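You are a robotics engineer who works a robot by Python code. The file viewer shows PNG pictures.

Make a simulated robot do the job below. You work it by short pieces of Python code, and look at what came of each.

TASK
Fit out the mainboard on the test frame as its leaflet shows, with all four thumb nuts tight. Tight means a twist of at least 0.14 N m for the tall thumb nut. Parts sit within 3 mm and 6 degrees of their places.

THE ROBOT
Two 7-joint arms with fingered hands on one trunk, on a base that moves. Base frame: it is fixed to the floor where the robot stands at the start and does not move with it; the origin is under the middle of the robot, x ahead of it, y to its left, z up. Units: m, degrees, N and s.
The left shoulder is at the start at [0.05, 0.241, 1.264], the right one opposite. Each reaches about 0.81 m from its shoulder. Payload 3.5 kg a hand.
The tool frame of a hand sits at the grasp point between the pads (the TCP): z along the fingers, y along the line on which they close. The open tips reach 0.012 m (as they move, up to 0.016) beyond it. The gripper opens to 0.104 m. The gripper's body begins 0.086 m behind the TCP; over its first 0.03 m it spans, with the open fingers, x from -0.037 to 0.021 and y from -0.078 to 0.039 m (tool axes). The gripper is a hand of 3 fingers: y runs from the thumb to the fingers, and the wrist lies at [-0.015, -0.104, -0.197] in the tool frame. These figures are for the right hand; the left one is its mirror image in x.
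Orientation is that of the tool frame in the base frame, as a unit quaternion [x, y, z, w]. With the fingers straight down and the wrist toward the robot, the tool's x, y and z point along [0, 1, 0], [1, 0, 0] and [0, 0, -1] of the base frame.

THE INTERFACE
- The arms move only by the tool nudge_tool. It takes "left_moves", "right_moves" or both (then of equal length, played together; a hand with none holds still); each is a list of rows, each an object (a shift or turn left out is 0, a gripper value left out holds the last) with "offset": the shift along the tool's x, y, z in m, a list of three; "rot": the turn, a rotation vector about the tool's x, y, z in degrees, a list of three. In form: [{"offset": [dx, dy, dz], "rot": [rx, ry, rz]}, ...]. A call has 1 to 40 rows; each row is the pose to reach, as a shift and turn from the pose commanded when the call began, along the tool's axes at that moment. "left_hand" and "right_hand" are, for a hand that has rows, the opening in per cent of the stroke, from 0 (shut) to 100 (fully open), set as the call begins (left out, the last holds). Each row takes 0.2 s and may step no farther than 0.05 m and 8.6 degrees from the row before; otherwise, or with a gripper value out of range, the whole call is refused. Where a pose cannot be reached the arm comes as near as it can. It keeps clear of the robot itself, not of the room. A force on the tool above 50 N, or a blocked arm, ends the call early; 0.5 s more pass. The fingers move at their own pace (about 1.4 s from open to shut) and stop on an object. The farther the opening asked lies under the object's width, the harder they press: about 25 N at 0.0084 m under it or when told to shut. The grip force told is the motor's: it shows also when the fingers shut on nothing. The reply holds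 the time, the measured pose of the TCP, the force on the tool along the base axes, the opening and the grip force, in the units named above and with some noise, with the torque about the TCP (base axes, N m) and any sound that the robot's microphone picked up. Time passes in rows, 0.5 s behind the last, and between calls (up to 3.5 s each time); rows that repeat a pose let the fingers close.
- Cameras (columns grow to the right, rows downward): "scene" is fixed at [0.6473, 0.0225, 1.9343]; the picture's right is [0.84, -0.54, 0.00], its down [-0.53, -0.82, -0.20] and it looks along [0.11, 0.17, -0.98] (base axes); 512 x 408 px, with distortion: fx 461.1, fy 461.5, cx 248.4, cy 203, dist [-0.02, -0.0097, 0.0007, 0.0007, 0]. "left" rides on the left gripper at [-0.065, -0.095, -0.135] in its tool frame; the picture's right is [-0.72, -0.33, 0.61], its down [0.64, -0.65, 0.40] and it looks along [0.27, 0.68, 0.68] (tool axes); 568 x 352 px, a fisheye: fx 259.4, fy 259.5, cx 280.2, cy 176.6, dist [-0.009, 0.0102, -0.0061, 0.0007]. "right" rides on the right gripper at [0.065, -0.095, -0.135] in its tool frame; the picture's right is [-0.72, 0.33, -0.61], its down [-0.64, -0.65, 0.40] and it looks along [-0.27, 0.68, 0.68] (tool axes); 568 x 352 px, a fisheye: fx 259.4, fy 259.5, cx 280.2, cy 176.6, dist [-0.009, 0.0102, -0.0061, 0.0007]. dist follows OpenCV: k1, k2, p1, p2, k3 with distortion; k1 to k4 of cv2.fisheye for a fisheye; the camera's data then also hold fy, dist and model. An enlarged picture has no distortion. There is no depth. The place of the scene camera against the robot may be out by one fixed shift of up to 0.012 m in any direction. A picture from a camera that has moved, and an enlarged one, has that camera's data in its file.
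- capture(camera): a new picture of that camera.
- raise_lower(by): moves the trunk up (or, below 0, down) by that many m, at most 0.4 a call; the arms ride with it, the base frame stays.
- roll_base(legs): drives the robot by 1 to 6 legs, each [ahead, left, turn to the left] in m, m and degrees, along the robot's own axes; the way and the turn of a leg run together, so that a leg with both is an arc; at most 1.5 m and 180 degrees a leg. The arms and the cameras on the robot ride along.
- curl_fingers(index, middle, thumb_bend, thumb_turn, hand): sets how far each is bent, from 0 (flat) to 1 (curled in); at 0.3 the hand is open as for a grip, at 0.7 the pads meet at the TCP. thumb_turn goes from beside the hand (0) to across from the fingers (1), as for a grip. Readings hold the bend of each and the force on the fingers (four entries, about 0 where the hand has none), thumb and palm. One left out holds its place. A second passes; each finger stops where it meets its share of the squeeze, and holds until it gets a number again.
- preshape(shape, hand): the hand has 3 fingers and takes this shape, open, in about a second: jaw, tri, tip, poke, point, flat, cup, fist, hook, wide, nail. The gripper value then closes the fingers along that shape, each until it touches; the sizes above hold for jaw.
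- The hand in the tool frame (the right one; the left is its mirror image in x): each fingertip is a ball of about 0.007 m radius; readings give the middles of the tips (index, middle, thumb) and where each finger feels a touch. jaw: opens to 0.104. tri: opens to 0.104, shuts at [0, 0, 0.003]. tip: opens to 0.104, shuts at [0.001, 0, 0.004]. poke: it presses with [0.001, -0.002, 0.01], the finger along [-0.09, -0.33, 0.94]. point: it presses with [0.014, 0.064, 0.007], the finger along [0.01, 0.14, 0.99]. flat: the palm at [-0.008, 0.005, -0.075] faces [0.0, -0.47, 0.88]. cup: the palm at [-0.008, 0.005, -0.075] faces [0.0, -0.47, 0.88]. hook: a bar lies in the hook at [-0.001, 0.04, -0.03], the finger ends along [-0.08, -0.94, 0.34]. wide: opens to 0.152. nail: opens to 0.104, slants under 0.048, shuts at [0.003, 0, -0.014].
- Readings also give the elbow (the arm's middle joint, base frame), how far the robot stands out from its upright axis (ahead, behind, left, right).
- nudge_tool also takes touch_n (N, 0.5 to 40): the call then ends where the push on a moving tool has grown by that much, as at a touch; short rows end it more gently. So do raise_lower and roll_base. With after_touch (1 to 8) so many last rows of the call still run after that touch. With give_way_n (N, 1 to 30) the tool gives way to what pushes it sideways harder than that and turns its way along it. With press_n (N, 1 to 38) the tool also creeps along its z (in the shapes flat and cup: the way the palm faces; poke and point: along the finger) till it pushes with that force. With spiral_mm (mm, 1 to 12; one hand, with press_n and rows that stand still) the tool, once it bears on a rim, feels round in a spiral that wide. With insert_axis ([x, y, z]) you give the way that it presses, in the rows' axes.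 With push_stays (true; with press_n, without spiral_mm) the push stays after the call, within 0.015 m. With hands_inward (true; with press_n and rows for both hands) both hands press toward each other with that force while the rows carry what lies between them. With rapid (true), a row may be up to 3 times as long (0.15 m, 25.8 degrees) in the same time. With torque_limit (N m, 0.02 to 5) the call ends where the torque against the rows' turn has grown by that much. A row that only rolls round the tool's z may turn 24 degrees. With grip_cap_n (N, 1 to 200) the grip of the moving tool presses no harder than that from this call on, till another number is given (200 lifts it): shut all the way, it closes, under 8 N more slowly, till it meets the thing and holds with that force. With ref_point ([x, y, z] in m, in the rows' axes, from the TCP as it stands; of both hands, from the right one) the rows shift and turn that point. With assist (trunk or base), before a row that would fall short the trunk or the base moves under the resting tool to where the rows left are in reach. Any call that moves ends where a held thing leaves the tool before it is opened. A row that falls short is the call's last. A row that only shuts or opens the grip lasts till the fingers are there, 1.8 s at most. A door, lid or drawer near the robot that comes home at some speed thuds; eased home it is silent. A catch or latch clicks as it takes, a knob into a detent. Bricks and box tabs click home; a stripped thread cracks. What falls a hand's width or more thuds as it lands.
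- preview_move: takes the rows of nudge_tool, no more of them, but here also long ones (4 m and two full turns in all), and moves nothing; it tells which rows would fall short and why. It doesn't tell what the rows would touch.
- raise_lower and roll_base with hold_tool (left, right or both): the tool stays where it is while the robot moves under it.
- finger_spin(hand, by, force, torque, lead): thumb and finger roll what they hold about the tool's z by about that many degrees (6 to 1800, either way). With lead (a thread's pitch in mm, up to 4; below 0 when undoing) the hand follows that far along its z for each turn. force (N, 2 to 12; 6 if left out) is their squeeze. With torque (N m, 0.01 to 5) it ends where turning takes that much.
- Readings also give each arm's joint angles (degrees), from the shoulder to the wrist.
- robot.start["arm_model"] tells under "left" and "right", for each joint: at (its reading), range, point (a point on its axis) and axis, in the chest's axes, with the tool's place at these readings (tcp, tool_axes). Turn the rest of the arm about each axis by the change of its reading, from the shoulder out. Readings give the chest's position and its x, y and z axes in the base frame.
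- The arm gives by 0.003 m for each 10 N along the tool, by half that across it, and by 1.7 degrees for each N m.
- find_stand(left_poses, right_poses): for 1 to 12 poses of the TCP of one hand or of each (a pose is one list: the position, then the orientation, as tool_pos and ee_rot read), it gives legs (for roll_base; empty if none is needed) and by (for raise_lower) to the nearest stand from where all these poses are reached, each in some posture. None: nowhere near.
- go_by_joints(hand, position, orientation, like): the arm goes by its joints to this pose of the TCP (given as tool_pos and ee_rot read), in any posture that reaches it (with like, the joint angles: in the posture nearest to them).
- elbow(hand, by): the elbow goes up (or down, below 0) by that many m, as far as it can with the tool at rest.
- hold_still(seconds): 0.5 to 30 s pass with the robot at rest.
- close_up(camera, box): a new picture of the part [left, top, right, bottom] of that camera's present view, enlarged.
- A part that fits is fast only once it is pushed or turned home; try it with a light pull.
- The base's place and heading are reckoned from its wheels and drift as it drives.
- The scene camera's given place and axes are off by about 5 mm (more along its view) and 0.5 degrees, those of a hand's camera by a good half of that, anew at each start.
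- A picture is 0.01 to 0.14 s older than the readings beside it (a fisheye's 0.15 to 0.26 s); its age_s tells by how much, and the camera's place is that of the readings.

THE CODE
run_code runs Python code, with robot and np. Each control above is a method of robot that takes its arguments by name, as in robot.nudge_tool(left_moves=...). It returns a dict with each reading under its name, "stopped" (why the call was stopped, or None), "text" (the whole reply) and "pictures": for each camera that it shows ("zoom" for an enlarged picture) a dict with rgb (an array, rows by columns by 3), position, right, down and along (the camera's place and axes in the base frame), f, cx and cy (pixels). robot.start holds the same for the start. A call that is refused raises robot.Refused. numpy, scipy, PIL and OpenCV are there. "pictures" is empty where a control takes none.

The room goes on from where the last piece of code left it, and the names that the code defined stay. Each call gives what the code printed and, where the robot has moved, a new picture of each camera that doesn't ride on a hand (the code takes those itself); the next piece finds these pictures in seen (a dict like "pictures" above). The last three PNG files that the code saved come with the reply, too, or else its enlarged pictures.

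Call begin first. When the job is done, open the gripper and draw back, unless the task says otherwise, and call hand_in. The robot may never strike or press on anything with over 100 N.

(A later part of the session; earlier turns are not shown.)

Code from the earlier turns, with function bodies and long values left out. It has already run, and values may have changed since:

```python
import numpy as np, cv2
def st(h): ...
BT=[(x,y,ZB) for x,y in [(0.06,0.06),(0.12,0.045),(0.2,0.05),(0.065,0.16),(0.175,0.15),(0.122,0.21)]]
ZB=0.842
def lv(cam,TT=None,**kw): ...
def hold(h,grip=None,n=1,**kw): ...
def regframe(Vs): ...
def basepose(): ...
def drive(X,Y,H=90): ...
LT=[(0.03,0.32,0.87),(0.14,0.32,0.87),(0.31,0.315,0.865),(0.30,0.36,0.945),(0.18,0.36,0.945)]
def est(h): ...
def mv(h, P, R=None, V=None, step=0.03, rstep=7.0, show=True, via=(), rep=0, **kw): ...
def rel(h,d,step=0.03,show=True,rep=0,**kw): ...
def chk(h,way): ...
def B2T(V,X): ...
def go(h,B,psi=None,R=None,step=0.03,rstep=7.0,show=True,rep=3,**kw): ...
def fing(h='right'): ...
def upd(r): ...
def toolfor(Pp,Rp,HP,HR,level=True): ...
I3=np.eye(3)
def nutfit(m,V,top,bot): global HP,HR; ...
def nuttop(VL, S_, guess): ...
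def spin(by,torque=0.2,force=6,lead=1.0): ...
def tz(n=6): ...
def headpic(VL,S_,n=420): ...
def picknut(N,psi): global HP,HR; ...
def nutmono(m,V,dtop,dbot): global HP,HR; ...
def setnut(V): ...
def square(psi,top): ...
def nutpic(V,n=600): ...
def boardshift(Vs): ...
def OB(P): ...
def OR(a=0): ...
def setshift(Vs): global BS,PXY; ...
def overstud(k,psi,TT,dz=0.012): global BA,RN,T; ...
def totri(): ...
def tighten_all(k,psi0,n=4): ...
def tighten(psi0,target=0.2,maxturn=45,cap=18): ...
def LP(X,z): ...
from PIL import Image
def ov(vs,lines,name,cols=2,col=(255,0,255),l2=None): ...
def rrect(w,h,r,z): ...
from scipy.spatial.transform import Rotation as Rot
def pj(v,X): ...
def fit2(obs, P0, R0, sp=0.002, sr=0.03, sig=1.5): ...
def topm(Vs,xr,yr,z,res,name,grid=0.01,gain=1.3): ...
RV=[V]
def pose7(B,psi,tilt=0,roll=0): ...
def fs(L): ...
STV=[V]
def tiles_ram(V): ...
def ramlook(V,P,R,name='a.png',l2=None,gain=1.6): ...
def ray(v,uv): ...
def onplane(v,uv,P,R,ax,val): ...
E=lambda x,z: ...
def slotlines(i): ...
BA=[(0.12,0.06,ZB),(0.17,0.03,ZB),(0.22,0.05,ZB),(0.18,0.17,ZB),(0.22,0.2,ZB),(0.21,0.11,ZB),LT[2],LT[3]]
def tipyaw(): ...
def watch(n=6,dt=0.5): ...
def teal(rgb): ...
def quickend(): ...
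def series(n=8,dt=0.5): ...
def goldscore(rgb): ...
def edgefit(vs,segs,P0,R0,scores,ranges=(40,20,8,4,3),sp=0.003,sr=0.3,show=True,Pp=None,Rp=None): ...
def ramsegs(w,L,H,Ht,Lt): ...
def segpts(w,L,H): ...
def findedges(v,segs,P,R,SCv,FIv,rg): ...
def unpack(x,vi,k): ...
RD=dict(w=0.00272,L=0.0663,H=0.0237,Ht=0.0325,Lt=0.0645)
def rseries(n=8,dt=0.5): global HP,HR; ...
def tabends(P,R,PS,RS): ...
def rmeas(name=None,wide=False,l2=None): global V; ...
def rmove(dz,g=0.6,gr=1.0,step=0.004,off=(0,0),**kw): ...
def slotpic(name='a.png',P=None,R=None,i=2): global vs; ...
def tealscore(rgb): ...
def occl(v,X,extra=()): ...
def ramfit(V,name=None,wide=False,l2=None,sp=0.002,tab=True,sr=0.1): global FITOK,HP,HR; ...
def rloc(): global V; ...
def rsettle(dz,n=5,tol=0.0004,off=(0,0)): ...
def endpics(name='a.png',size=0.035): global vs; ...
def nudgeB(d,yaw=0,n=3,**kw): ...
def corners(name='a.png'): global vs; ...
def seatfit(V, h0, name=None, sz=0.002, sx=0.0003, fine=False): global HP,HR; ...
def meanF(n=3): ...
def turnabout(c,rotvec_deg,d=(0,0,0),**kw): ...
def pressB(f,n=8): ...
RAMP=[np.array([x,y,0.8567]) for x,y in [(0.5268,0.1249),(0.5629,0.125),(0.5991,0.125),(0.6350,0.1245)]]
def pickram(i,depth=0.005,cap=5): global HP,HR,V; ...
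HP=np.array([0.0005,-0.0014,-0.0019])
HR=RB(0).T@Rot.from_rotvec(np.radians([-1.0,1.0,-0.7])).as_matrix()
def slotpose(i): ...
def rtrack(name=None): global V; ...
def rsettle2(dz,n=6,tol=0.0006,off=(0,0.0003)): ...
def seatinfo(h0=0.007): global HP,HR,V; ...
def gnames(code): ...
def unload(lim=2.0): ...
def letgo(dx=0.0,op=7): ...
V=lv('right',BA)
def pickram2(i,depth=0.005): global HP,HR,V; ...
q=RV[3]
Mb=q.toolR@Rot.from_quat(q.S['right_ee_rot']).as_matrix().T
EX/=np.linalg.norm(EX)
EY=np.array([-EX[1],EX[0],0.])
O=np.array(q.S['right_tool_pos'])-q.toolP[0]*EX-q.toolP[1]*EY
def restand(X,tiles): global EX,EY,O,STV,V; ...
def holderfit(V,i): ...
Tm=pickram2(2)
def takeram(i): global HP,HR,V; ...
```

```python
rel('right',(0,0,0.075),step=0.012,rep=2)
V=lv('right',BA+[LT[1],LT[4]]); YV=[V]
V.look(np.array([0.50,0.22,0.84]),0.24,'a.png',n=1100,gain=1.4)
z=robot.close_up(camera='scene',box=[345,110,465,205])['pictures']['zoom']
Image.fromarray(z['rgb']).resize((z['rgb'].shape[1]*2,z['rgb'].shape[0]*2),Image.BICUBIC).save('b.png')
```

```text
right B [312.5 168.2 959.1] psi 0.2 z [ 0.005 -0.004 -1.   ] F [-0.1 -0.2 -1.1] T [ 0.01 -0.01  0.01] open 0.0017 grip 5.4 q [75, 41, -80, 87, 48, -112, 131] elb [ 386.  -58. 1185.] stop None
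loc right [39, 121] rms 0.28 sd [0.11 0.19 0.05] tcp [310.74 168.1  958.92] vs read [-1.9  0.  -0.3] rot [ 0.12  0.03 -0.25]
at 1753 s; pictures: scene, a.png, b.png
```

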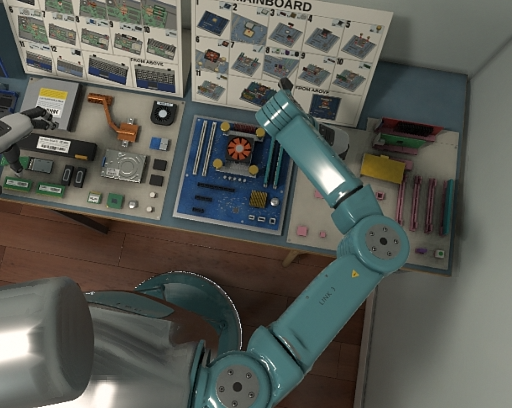

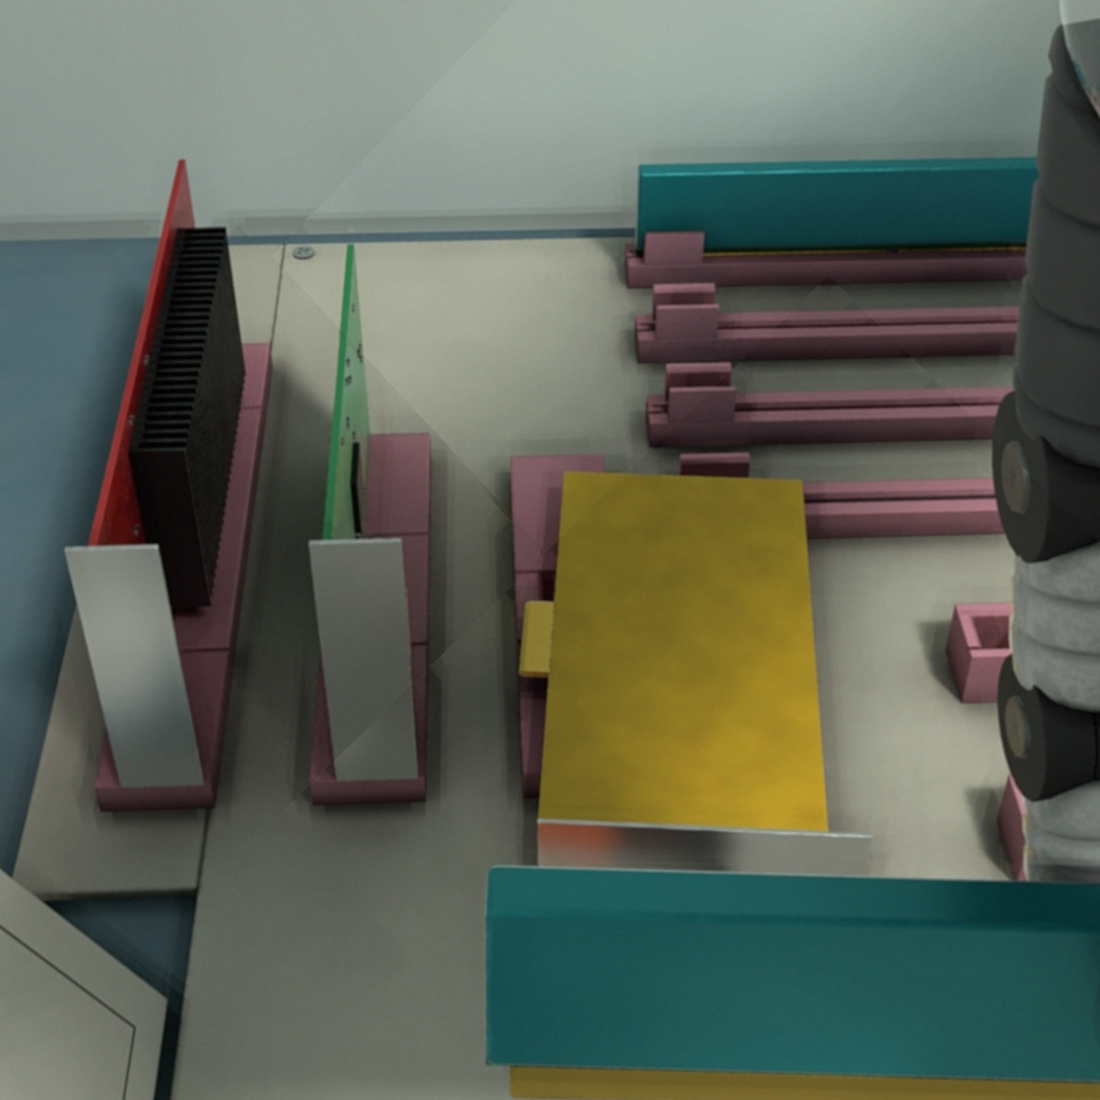

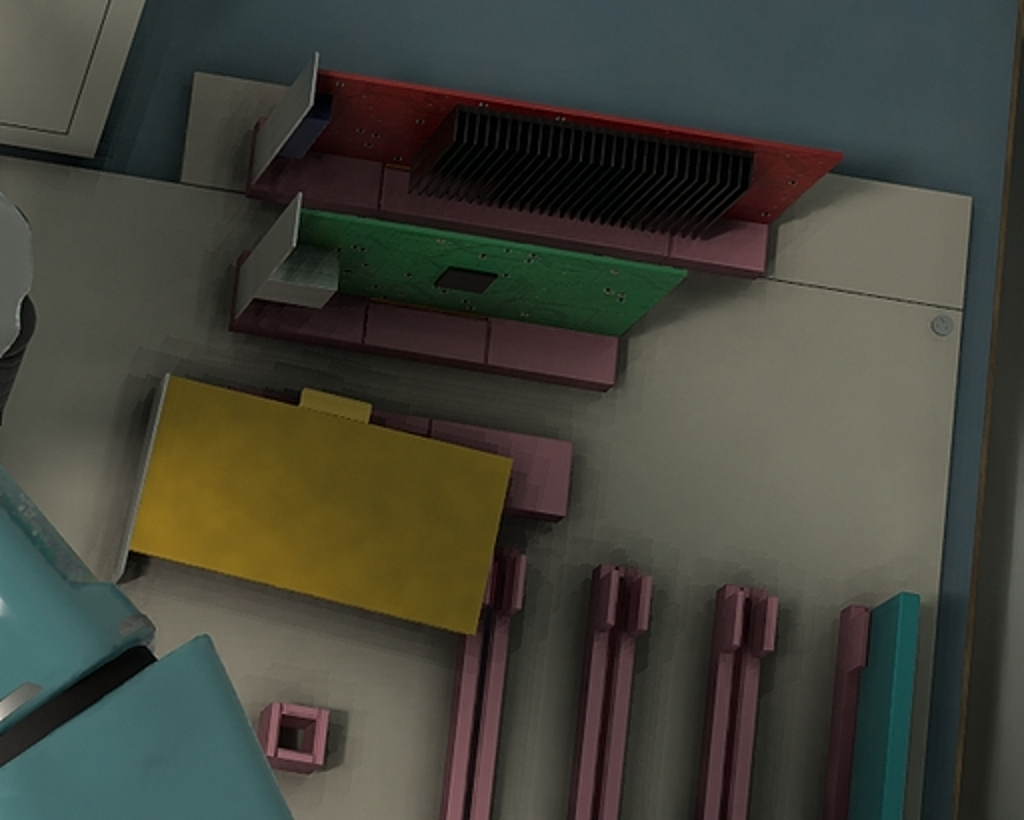

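```python
print(restand(-0.17,BT+LT[:4]))
BA=[(0.03,0.05,ZB),(0.02,0.13,ZB),(0.02,0.21,ZB),(0.06,0.17,ZB),(0.10,0.06,ZB),(0.17,0.05,ZB),LT[0],LT[1],LT[2]]
st('left')
PS,RS=slotpose(0)
print(chk('right',[((0.025,0.168,0.96),(4,)),((0.025,0.168,0.87),(4,)),((0.025,0.168,0.87),(-4,))]))
Pt,Rt=toolfor(PS+[0,0,0.08],RS,HP,HR,level=False)
mv('right',Pt,Rt,step=0.015,rstep=3,rep=3)
P,R,e=rtrack('a.png')
```

```text
base (array([-0.167 , -0.3425]), np.float64(90.65590784056937)) None
loc right [10, 219] rms 0.14 sd [0.09 0.12 0.09] tcp [167.37 171.74 959.26] vs read [-2.3 -1.1 -0.3] rot [ 0.13  0.17 -0.15]
frame moved [2.8 0.7] 0.15 resid [[0.0, 0.0, -0.3]]
loc right [145, 221] rms 0.30 sd [0.07 0.09 0.05] tcp [167.23 171.8  959.15] vs read [-0.1  0.1 -0.4] rot [ 0.12  0.12 -0.04]
right B [167.  171.9 959.2] psi 0.2 z [ 0.003  0.001 -1.   ] F [-0.2  0.1 -0.7] T [ 0.04 -0.   -0.01] open 0.0018 grip 4.7 q [75, 41, -80, 87, 48, -112, 131] elb [ 242.  -56. 1182.] stop None
True
left B [-412.3   55.2 1040.4] psi 70.3 z [ 0.001  0.004 -1.   ] F [ 0.1 -0.4  0. ] T [-0.03  0.    0.  ] open 0.1036 grip 0.0 q [73, 73, -73, 138, 56, -66, 49] elb [-697. -189. 1229.] stop None
True
right B [ 25.6 170.  953.9] psi 3.3 z [ 0.023 -0.014 -1.   ] F [0.3 0.4 0.4] T [-0.05  0.02  0.  ] open 0.0017 grip 5.1 q [90, 20, -105, 80, 70, -106, 149] elb [ 138.    0. 1234.] stop None
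edges [(25, 0.2), (8, 0.5), (25, 0.2), (16, 0.1), (20, -0.3), (15, 0.3), (3, 0.9), (10, -0.2), (3, 0.0), (10, 0.1)] mad 0.28 sd [0.17 0.11 0.19] [0.17 0.23 0.13]
OK in tool [-0.1 -0.9 -1.4] rot [ 1.   1.7 -2.3] world [0.2 0.5 1.1] [ 24.  169.9 955.1]
  tab [[-2.7, 1.8, 80.8], [0.6, 1.9, 80.4]] F [0.3 0.4 0.4] True None
at 1759 s; pictures: scene, a.png
```

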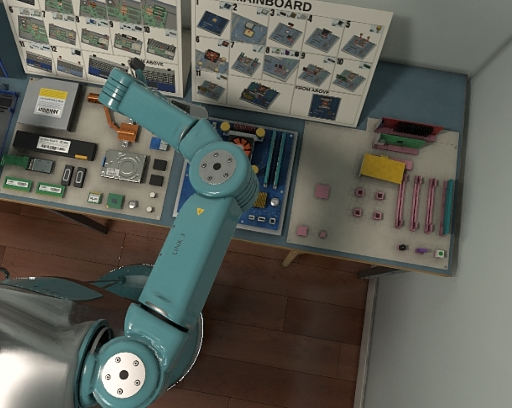

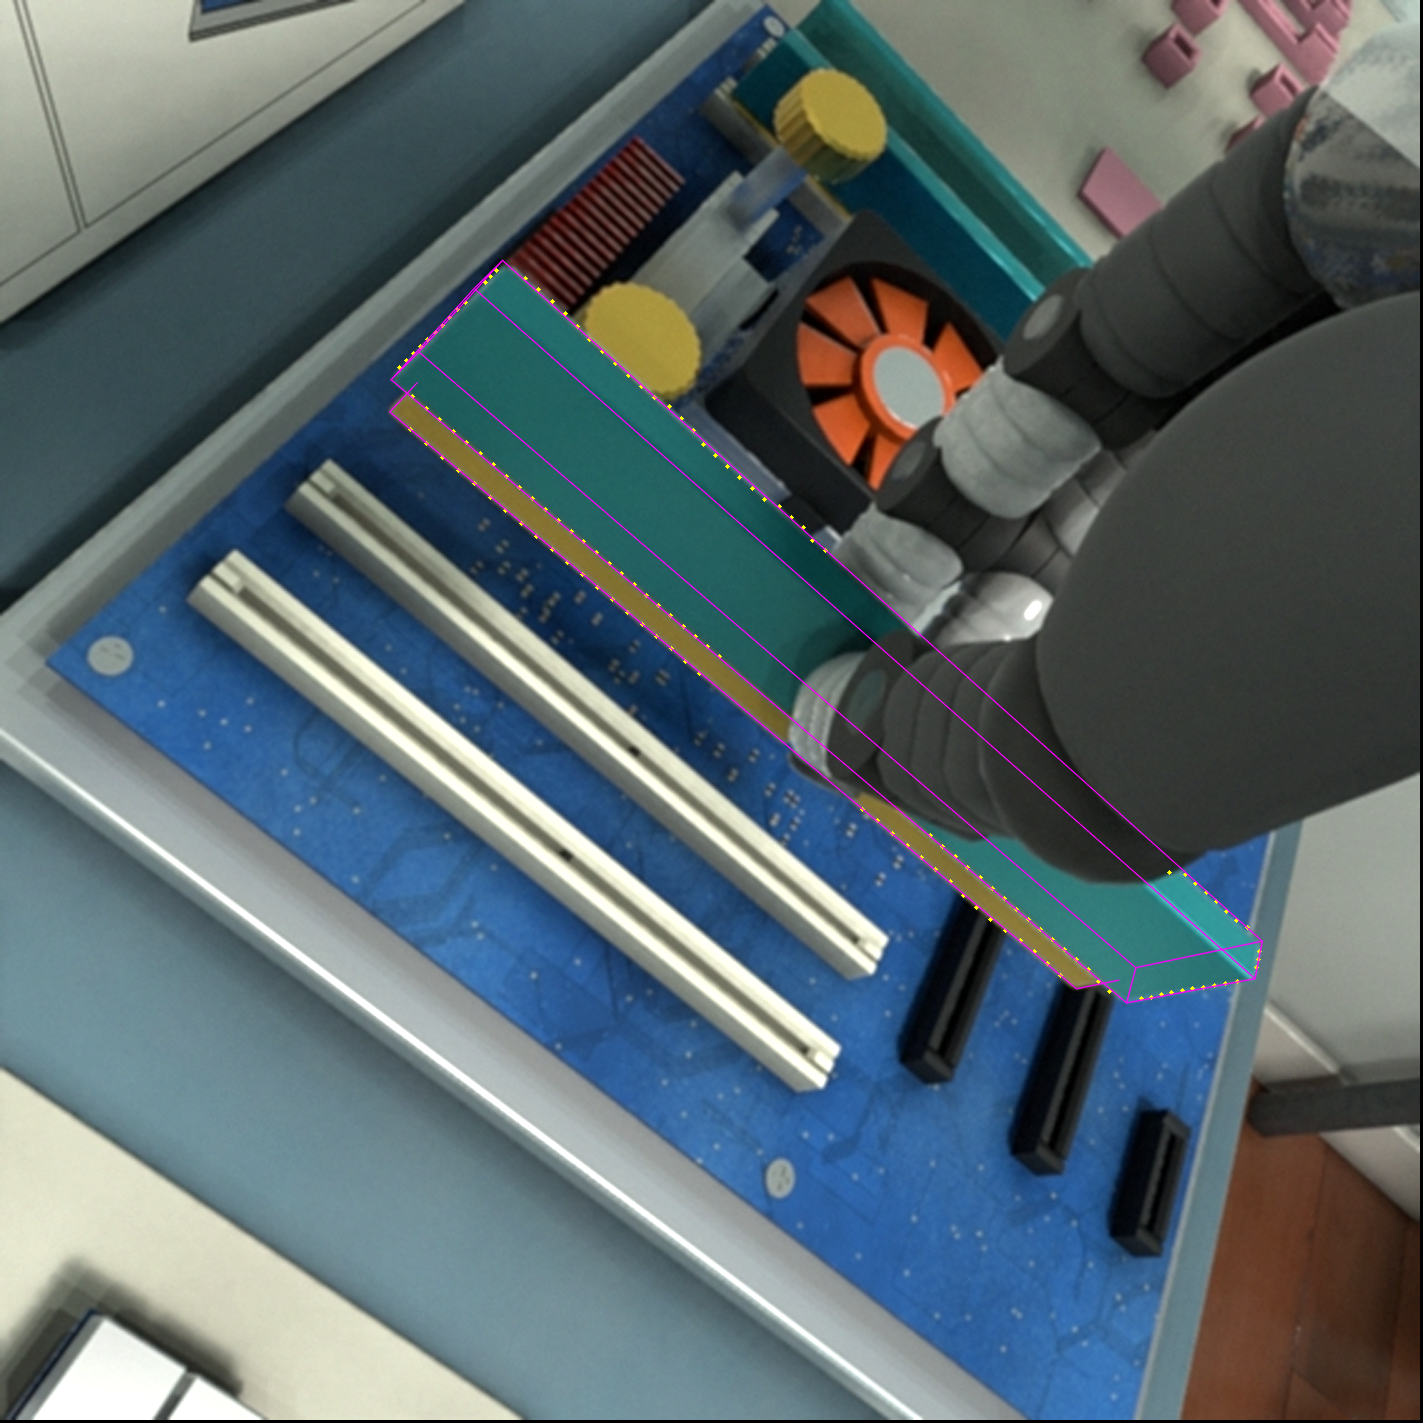

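```python
OFF=(-0.0005,0.0004)
rmove(0.04,g=1,gr=1,step=0.008,off=OFF); rtrack()
rmove(0.018,g=0.8,gr=0.8,step=0.005,off=OFF,touch_n=3); rtrack()
rmove(0.0115,g=0.7,gr=0.7,step=0.003,off=OFF,touch_n=3); rtrack()
ok=rsettle2(0.0095,off=OFF,n=7); print(ok)
if ok:
    r=rel('right',(0,0,-0.005),step=0.0007,rep=2,touch_n=2.5,show=False); rtrack(); fing()
corners()
```

```text
edges [(25, -1.1), (8, 0.1), (25, -0.1), (17, -0.0), (20, -0.0), (15, 0.5), (3, 0.4), (10, -0.3), (3, 0.1), (10, -0.3)] mad 0.18 sd [0.17 0.1  0.19] [0.17 0.23 0.13]
OK in tool [-0.2 -1.2 -1.6] rot [ 1.   1.4 -2.4] world [-0.2 -0.4 -0.5] [ 24.3 167.  913.8]
  tab [[-0.1, -1.2, 39.1], [-0.4, -1.2, 39.6]] F [-0.1 -0.1  0.2] True None
edges [(25, -0.3), (8, 1.1), (25, -0.3), (17, -0.0), (20, -0.1), (12, 0.2), (3, -0.2), (10, 0.2), (3, 0.1), (10, 0.0)] mad 0.22 sd [0.18 0.1  0.19] [0.17 0.23 0.13]
OK in tool [-0.4 -0.8 -1.7] rot [ 1.1  2.4 -2.3] world [ 0.3  0.6 -0.4] [ 25.2 168.  892.7]
  tab [[0.2, 0.0, 18.5], [0.1, 0.0, 17.9]] F [ 0.2  0.6 -0.5] True None
edges [(25, -0.3), (8, 0.9), (25, -0.3), (17, 0.0), (20, -0.1), (15, 0.5), (3, 0.1), (10, -0.9), (3, 0.3), (10, -0.3)] mad 0.36 sd [0.18 0.12 0.19] [0.18 0.23 0.13]
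OK in tool [-0.3 -0.9 -1.7] rot [ 1.2  2.2 -2.2] world [-0.1 -0.1 -0.2] [ 23.7 168.4 886. ]
  tab [[-1.1, 0.2, 11.4], [-0.8, 0.2, 11.6]] F [ 0.3  0.3 -0.3] True None
edges [(25, -0.2), (8, 0.5), (25, -0.2), (17, 0.1), (20, 0.1), (15, 0.2), (3, 0.2), (10, -0.7), (3, 0.1), (10, -0.4)] mad 0.29 sd [0.18 0.12 0.19] [0.18 0.23 0.13]
OK in tool [-0.3 -1.  -1.8] rot [ 1.3  2.2 -2.1] world [ 0.1 -0.  -0.2] [ 23.9 168.5 885.2]
  tab [[-1.0, 0.4, 10.8], [-0.7, 0.4, 10.7]] F [-0.7 -0.2 -0.4] True None
edges [(25, -0.2), (8, 0.5), (25, -0.2), (17, 0.1), (20, -0.0), (15, 0.4), (3, 0.0), (10, -0.9), (3, 0.4), (10, -0.4)] mad 0.28 sd [0.18 0.12 0.19] [0.18 0.21 0.13]
OK in tool [-0.4 -1.1 -1.9] rot [ 1.4  2.1 -2.1] world [ 0.2 -0.2 -0.1] [ 24.6 168.5 885.2]
  tab [[-0.3, 0.5, 10.8], [0.3, 0.5, 10.5]] F [ 0.1  1.  -0.3] True None
edges [(25, -0.2), (8, 0.1), (25, -0.1), (17, 0.1), (20, -0.5), (15, 0.3), (3, -0.1), (10, -0.8), (3, -0.2), (10, -0.9)] mad 0.23 sd [0.18 0.11 0.19] [0.18 0.22 0.13]
OK in tool [-0.4 -1.3 -2.2] rot [ 1.3  2.1 -1.9] world [ 0.1 -0.2  0.1] [ 24.5 168.3 884.3]
  tab [[-0.6, 0.2, 9.8], [0.3, 0.2, 9.7]] F [-0.3  0.2  0.3] True None
edges [(25, -0.2), (8, 0.1), (25, -0.3), (18, -0.0), (20, 0.1), (15, 0.8), (3, -0.1), (10, -0.3), (3, 0.2), (10, -0.5)] mad 0.26 sd [0.18 0.1  0.19] [0.17 0.22 0.13]
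OK in tool [-0.3 -1.4 -2.5] rot [ 1.3  3.1 -2.7] world [-0.   1.3 -0.8] [ 25.7 167.9 884.1]
  tab [[0.7, -0.2, 9.5], [-0.3, -0.2, 9.6]] F [ 0.2 -0.9 -0.1] True None
edges [(25, -0.1), (8, 0.6), (25, -0.1), (17, 0.1), (20, -0.2), (15, 0.2), (3, 0.2), (10, -0.3), (3, 0.5), (10, -0.3)] mad 0.23 sd [0.18 0.11 0.19] [0.18 0.22 0.13]
OK in tool [-0.2 -1.4 -2.5] rot [ 1.5  2.1 -2. ] world [ 0.2 -0.3 -0. ] [ 23.7 168.4 885.3]
  tab [[-1.2, 0.4, 11.0], [-0.5, 0.4, 10.6]] F [-1.  -0.1  0.3] True None
edges [(25, -0.1), (8, 0.0), (25, -0.2), (17, 0.2), (20, 0.9), (15, 0.0), (3, 0.8), (10, -0.6), (3, -0.2), (10, -0.7)] mad 0.22 sd [0.17 0.11 0.19] [0.18 0.23 0.13]
OK in tool [-0.4 -1.7 -2.7] rot [ 1.3  1.6 -1.6] world [ 0.1 -0.9  0.3] [ 23.8 168.2 884.7]
  tab [[-1.2, 0.1, 10.3], [0.3, 0.1, 10.1]] F [ 0.3  0.7 -0.2] True None
edges [(25, -0.1), (8, 0.5), (25, 0.1), (16, 0.1), (20, -0.3), (15, 0.4), (3, 1.1), (10, -0.4), (3, 0.2), (10, -0.7)] mad 0.23 sd [0.17 0.11 0.19] [0.18 0.21 0.12]
OK in tool [-0.3 -1.8 -2.8] rot [ 1.4  0.2 -1.6] world [ 0.  -1.8 -0.2] [ 23.4 168.2 884.7]
  tab [[-0.5, 0.1, 10.2], [-0.2, 0.1, 10.2]] F [0.1 0.3 0.9] True None
True
edges [(25, 0.0), (8, -0.1), (25, 0.1), (15, 0.1), (20, -0.3), (14, 0.1), (3, 0.5), (10, -0.7), (3, -0.6), (10, -1.2)] mad 0.16 sd [0.16 0.1  0.2 ] [0.18 0.2  0.12]
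OK in tool [-0.6 -2.1 -3. ] rot [ 1.1 -0.8 -1.6] world [-0.2 -2.9 -0.1] [ 23.  168.9 883.6]
  tab [[-0.4, 0.6, 8.9], [0.1, 0.6, 9.4]] F [ 0.2  0.6 -0.4] True stopped in row 4 (right hand): the force on the tool changed by as much as was asked; the commanded pose now lies on the row's line, as far along as the tool got
jaw open 0.0018 grip 4.9 ff [3.5, 2.0, 0.0, 0.0, 5.2, 0.0] tips [[4.9, 5.8, 4.4], [-10.4, 6.2, 3.9], [-0.2, -11.3, 2.9]] touch [[0.0054, 0.0012, 0.0042], [-0.0112, 0.0006, 0.0042], [-0.0002, -0.0051, 0.0034]]
at 1770 s; pictures: scene, a.png
```

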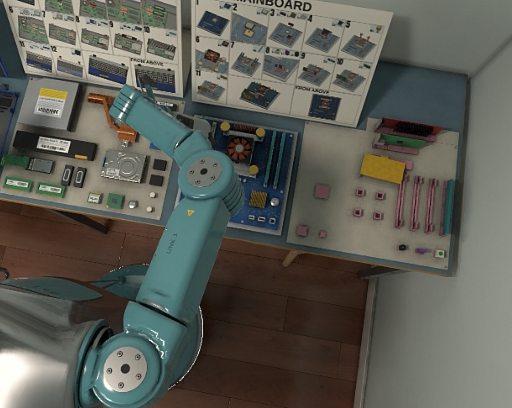

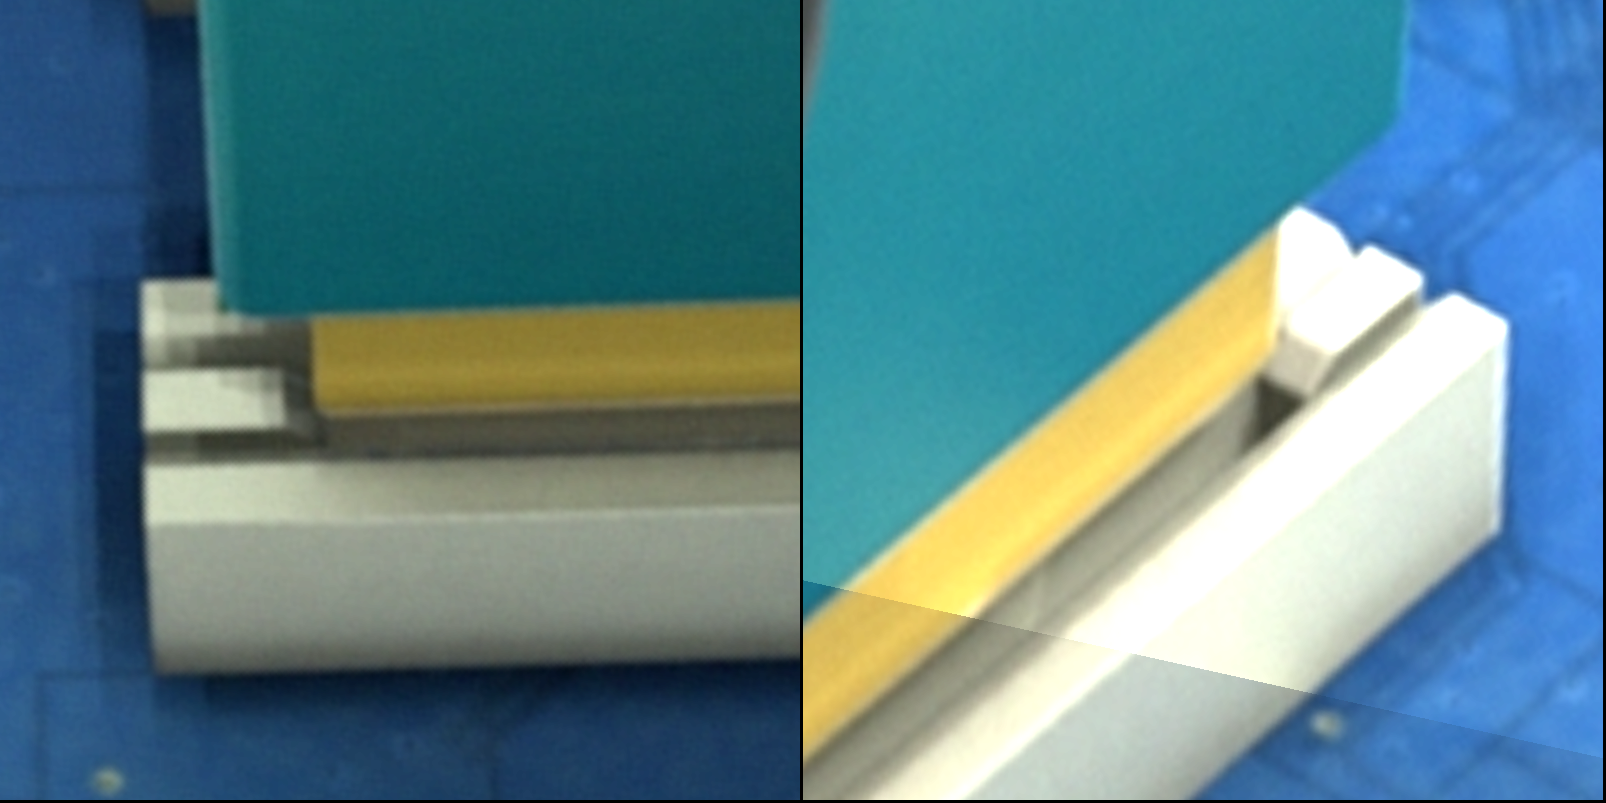

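```python
pressB(2,n=4)
nudgeB((0.0032,-0.0007,0.0),n=5); seatinfo()
pressB(4,n=6); seatinfo()
corners()
```

```text
edges [(25, -0.1), (8, -0.0), (25, -0.2), (20, 0.1), (3, -0.5), (10, -0.2), (3, 0.2), (10, -0.3)] mad 0.16 sd [0.17 0.11 0.23] [0.18 0.37 0.16]
seatfit tab [[-0.5, 0.6, 8.8], [-0.6, 0.6, 9.5]] rot [-0.3  6.7 -0.1] in tool [-0.1 -0.7 -3.2]
  F [-0.5  0.6  2.3]
jaw open 0.001 grip 4.8 ff [3.1, 2.4, 0.1, 0.0, 6.1, 0.0] tips [[6.2, 6.4, 4.0], [-10.7, 7.7, 3.8], [0.1, -10.3, 3.6]] touch [[0.0059, 0.0017, 0.0025], [-0.0106, 0.0021, 0.0025], [0.0005, -0.0034, 0.0033]]
edges [(25, -0.2), (8, -0.2), (25, -0.1), (20, 0.0), (3, -0.4), (10, -0.2), (3, 0.2), (10, -0.4)] mad 0.18 sd [0.17 0.11 0.23] [0.19 0.36 0.16]
seatfit tab [[-0.4, 0.6, 8.8], [-0.6, 0.6, 8.9]] rot [-0.1  6.  -0.1] in tool [-0.1 -0.6 -3.3]
  F [-0.3  1.1  4.1]
jaw open 0.001 grip 5.3 ff [3.3, 2.5, 0.0, 0.0, 6.2, 0.0] tips [[6.2, 6.4, 4.0], [-10.7, 7.7, 3.8], [0.1, -10.3, 3.6]] touch [[0.0062, 0.0018, 0.0037], [-0.0112, 0.0016, 0.0039], [0.0004, -0.004, 0.0037]]
at 1774 s; pictures: scene, a.png
```

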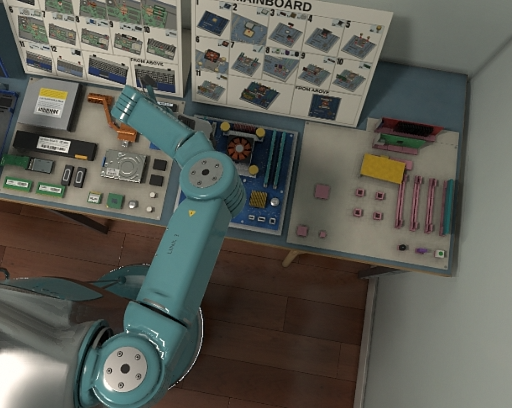

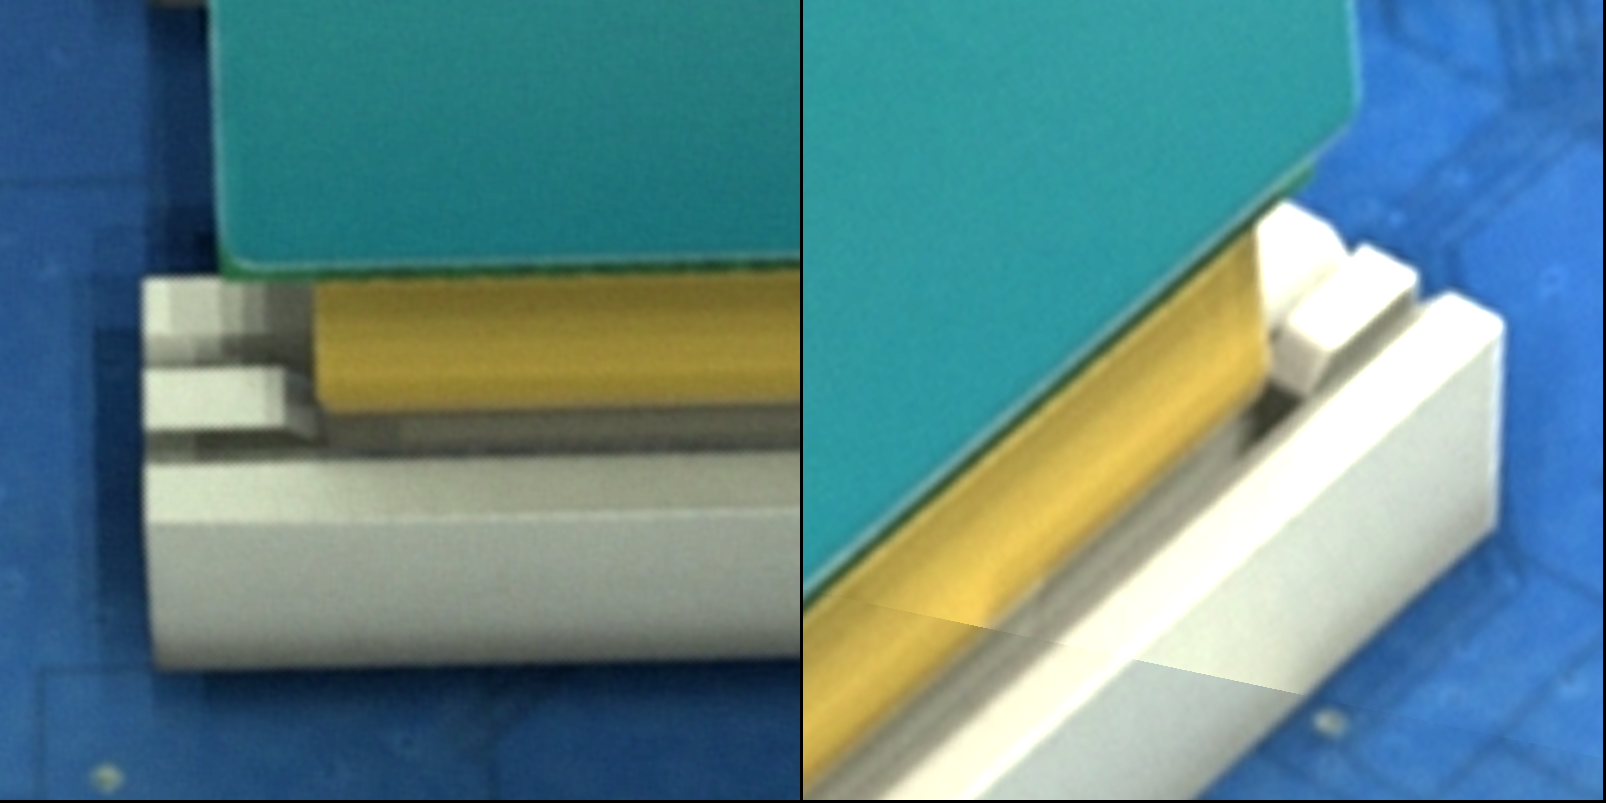

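```python
hold('right',0,n=3,grip_cap_n=12)
nudgeB((0.0,-0.0008,0.0),n=2)
pressB(9,n=7); P,R=seatinfo()
corners()
```

```text
edges [(25, -0.1), (8, -0.1), (25, -0.1), (20, 0.0), (3, -0.4), (10, -0.2), (3, 0.0), (10, -0.2)] mad 0.16 sd [0.18 0.11 0.22] [0.18 0.38 0.16]
seatfit tab [[-0.5, 0.1, 8.1], [-0.7, 0.1, 7.9]] rot [ 0.1  7.4 -0.1] in tool [ 0.1  0.  -4.1]
  F [0.2 1.7 8.8]
jaw open 0.0016 grip 11.9 ff [8.2, 5.0, 0.0, 0.1, 13.9, 0.1] tips [[6.2, 6.4, 4.0], [-10.6, 7.0, 3.4], [-0.1, -9.1, 3.0]] touch [[0.0057, 0.0023, 0.0028], [-0.0101, 0.0019, 0.0029], [-0.0001, -0.0029, 0.0031]]
at 1778 s; pictures: scene, a.png
```

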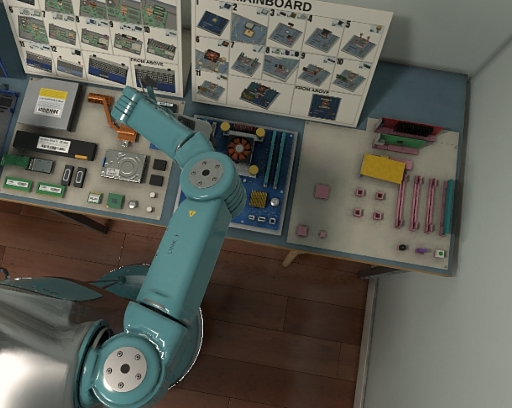

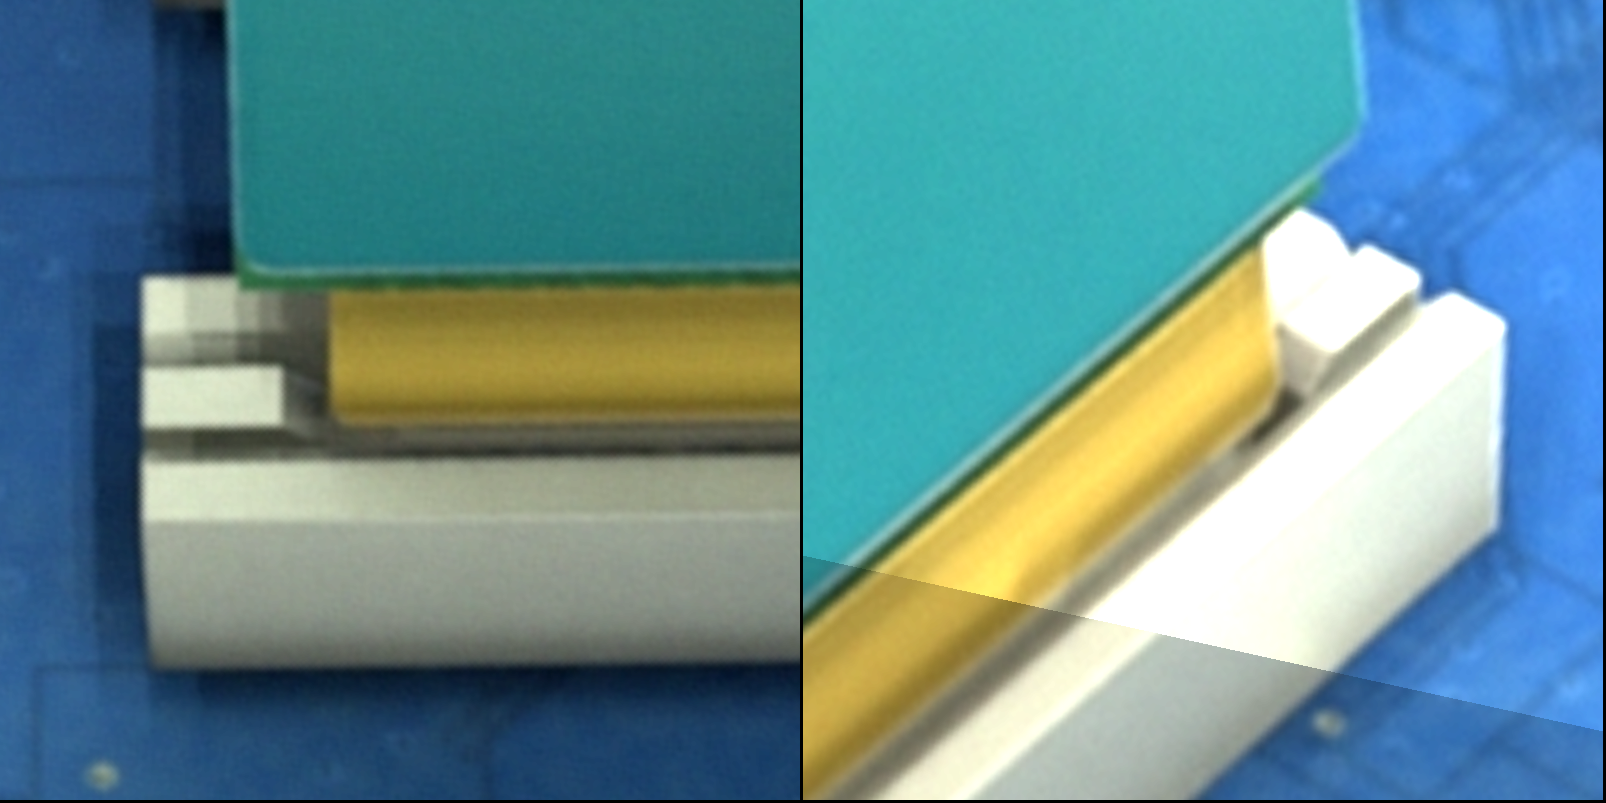

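```python
hold('right',0,n=3,grip_cap_n=22)
turnabout(np.array([PS[0],PS[1],ZB+0.007]),(0,-2.5,0),d=(0.0002,0.0002,0.0)); seatinfo()
pressB(16,n=7); P,R=seatinfo(0.005)
corners()
```

```text
edges [(25, -0.1), (8, -0.2), (25, -0.1), (20, -0.0), (3, -0.5), (10, -0.2), (3, 0.1), (10, -0.3)] mad 0.14 sd [0.17 0.12 0.22] [0.18 0.38 0.16]
seatfit tab [[-0.5, 0.1, 7.9], [-0.7, 0.1, 7.6]] rot [ 0.1  4.8 -0.1] in tool [-0.3  0.3 -4.2]
  F [-0.7  2.9  8. ]
jaw open 0.0011 grip 21.9 ff [14.0, 8.0, 0.0, 0.0, 22.9, 0.0] tips [[4.2, 7.2, 3.6], [-11.1, 7.1, 4.1], [0.1, -7.7, 2.5]] touch [[0.0041, 0.0024, 0.0025], [-0.0111, 0.0018, 0.0035], [-0.0004, -0.0051, 0.0032]]
edges [(25, -0.1), (8, -0.2), (25, -0.1), (20, -0.0), (3, -0.5), (10, -0.2), (3, 0.1), (10, -0.4)] mad 0.16 sd [0.18 0.11 0.22] [0.18 0.39 0.16]
seatfit tab [[-0.5, -0.1, 6.1], [-0.7, -0.1, 6.6]] rot [-0.2  5.4 -0.1] in tool [-0.4  0.4 -4.7]
  F [ 0.5  1.8 15.1]
jaw open 0.0009 grip 21.7 ff [14.8, 8.9, 0.0, 0.0, 24.9, 0.0] tips [[4.2, 7.2, 3.6], [-11.1, 7.1, 4.1], [0.1, -7.7, 2.5]] touch [[0.0047, 0.0032, 0.0028], [-0.0115, 0.0016, 0.0029], [-0.0002, -0.0021, 0.0025]]
at 1781 s; pictures: scene, a.png
```

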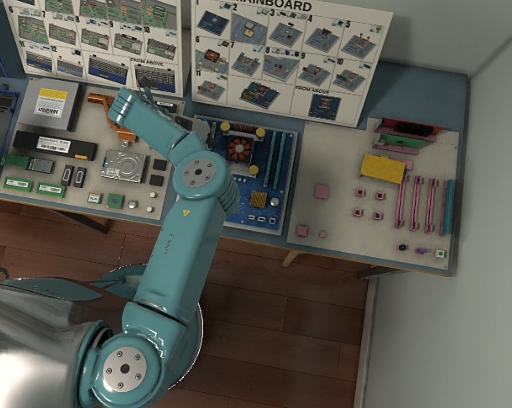

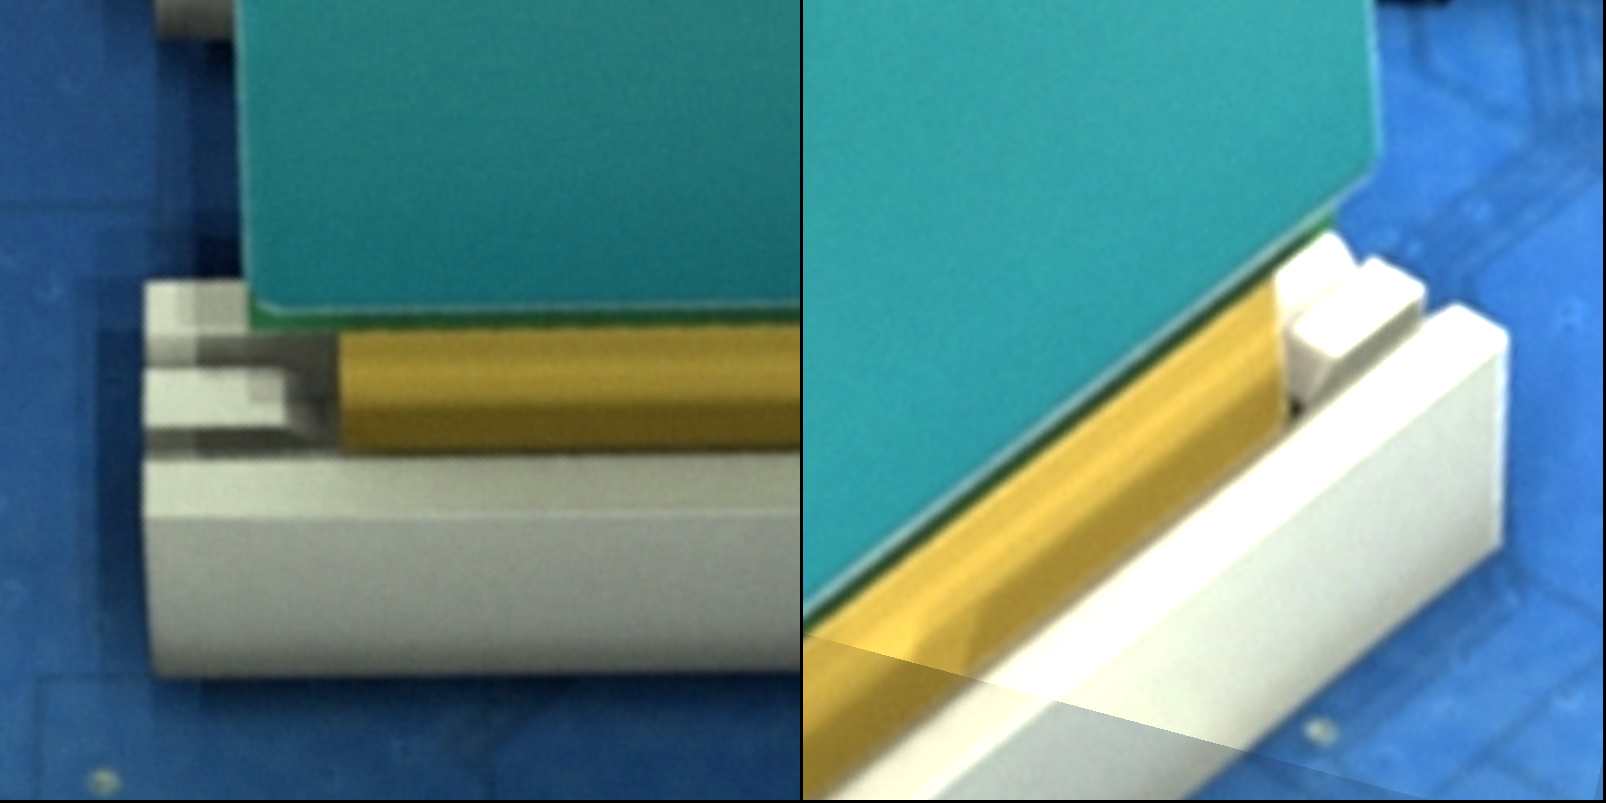

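```python
turnabout(np.array([PS[0],PS[1],ZB+0.006]),(0,-3.5,0),d=(0.0002,0.0006,0.0008)); seatinfo(0.005)
pressB(21,n=7); P,R=seatinfo(0.003)
corners()
```

```text
edges [(25, -0.1), (8, -0.1), (25, -0.1), (20, 0.0), (3, -0.4), (10, -0.3), (3, 0.1), (10, -0.3)] mad 0.17 sd [0.17 0.11 0.21] [0.17 0.37 0.15]
seatfit tab [[-0.5, -0.1, 5.6], [-0.7, -0.1, 6.5]] rot [-0.4  0.9 -0.1] in tool [ 0.   0.2 -4.9]
  F [-0.6 -1.3 15.6]
jaw open 0.002 grip 21.7 ff [16.4, 9.1, 0.0, 0.0, 26.1, 0.0] tips [[6.6, 6.9, 2.7], [-11.1, 7.1, 4.1], [0.1, -7.7, 2.5]] touch [[0.0063, 0.0037, 0.0029], [-0.0109, 0.0023, 0.0026], [0.0002, -0.0041, 0.0032]]
  >> heard: snap
edges [(25, -0.1), (8, -0.2), (25, -0.2), (20, 0.0), (3, -0.3), (10, -0.5), (3, -0.1), (10, -0.6)] mad 0.17 sd [0.18 0.12 0.22] [0.17 0.4  0.15]
seatfit tab [[-0.5, -0.1, 2.7], [-0.7, -0.1, 2.8]] rot [-0.1  1.5 -0.1] in tool [-0.7  1.1 -5.2]
  F [-0.6  0.1 18.5]
jaw open 0.0021 grip 21.8 ff [14.9, 9.7, 0.0, 0.0, 24.6, 0.0] tips [[4.3, 7.1, 4.1], [-11.1, 7.1, 4.1], [0.7, -7.5, 1.6]] touch [[0.0045, 0.0034, 0.0025], [-0.0105, 0.0031, 0.0031], [-0.0002, -0.0027, 0.0033]]
at 1784 s; pictures: scene, a.png
```

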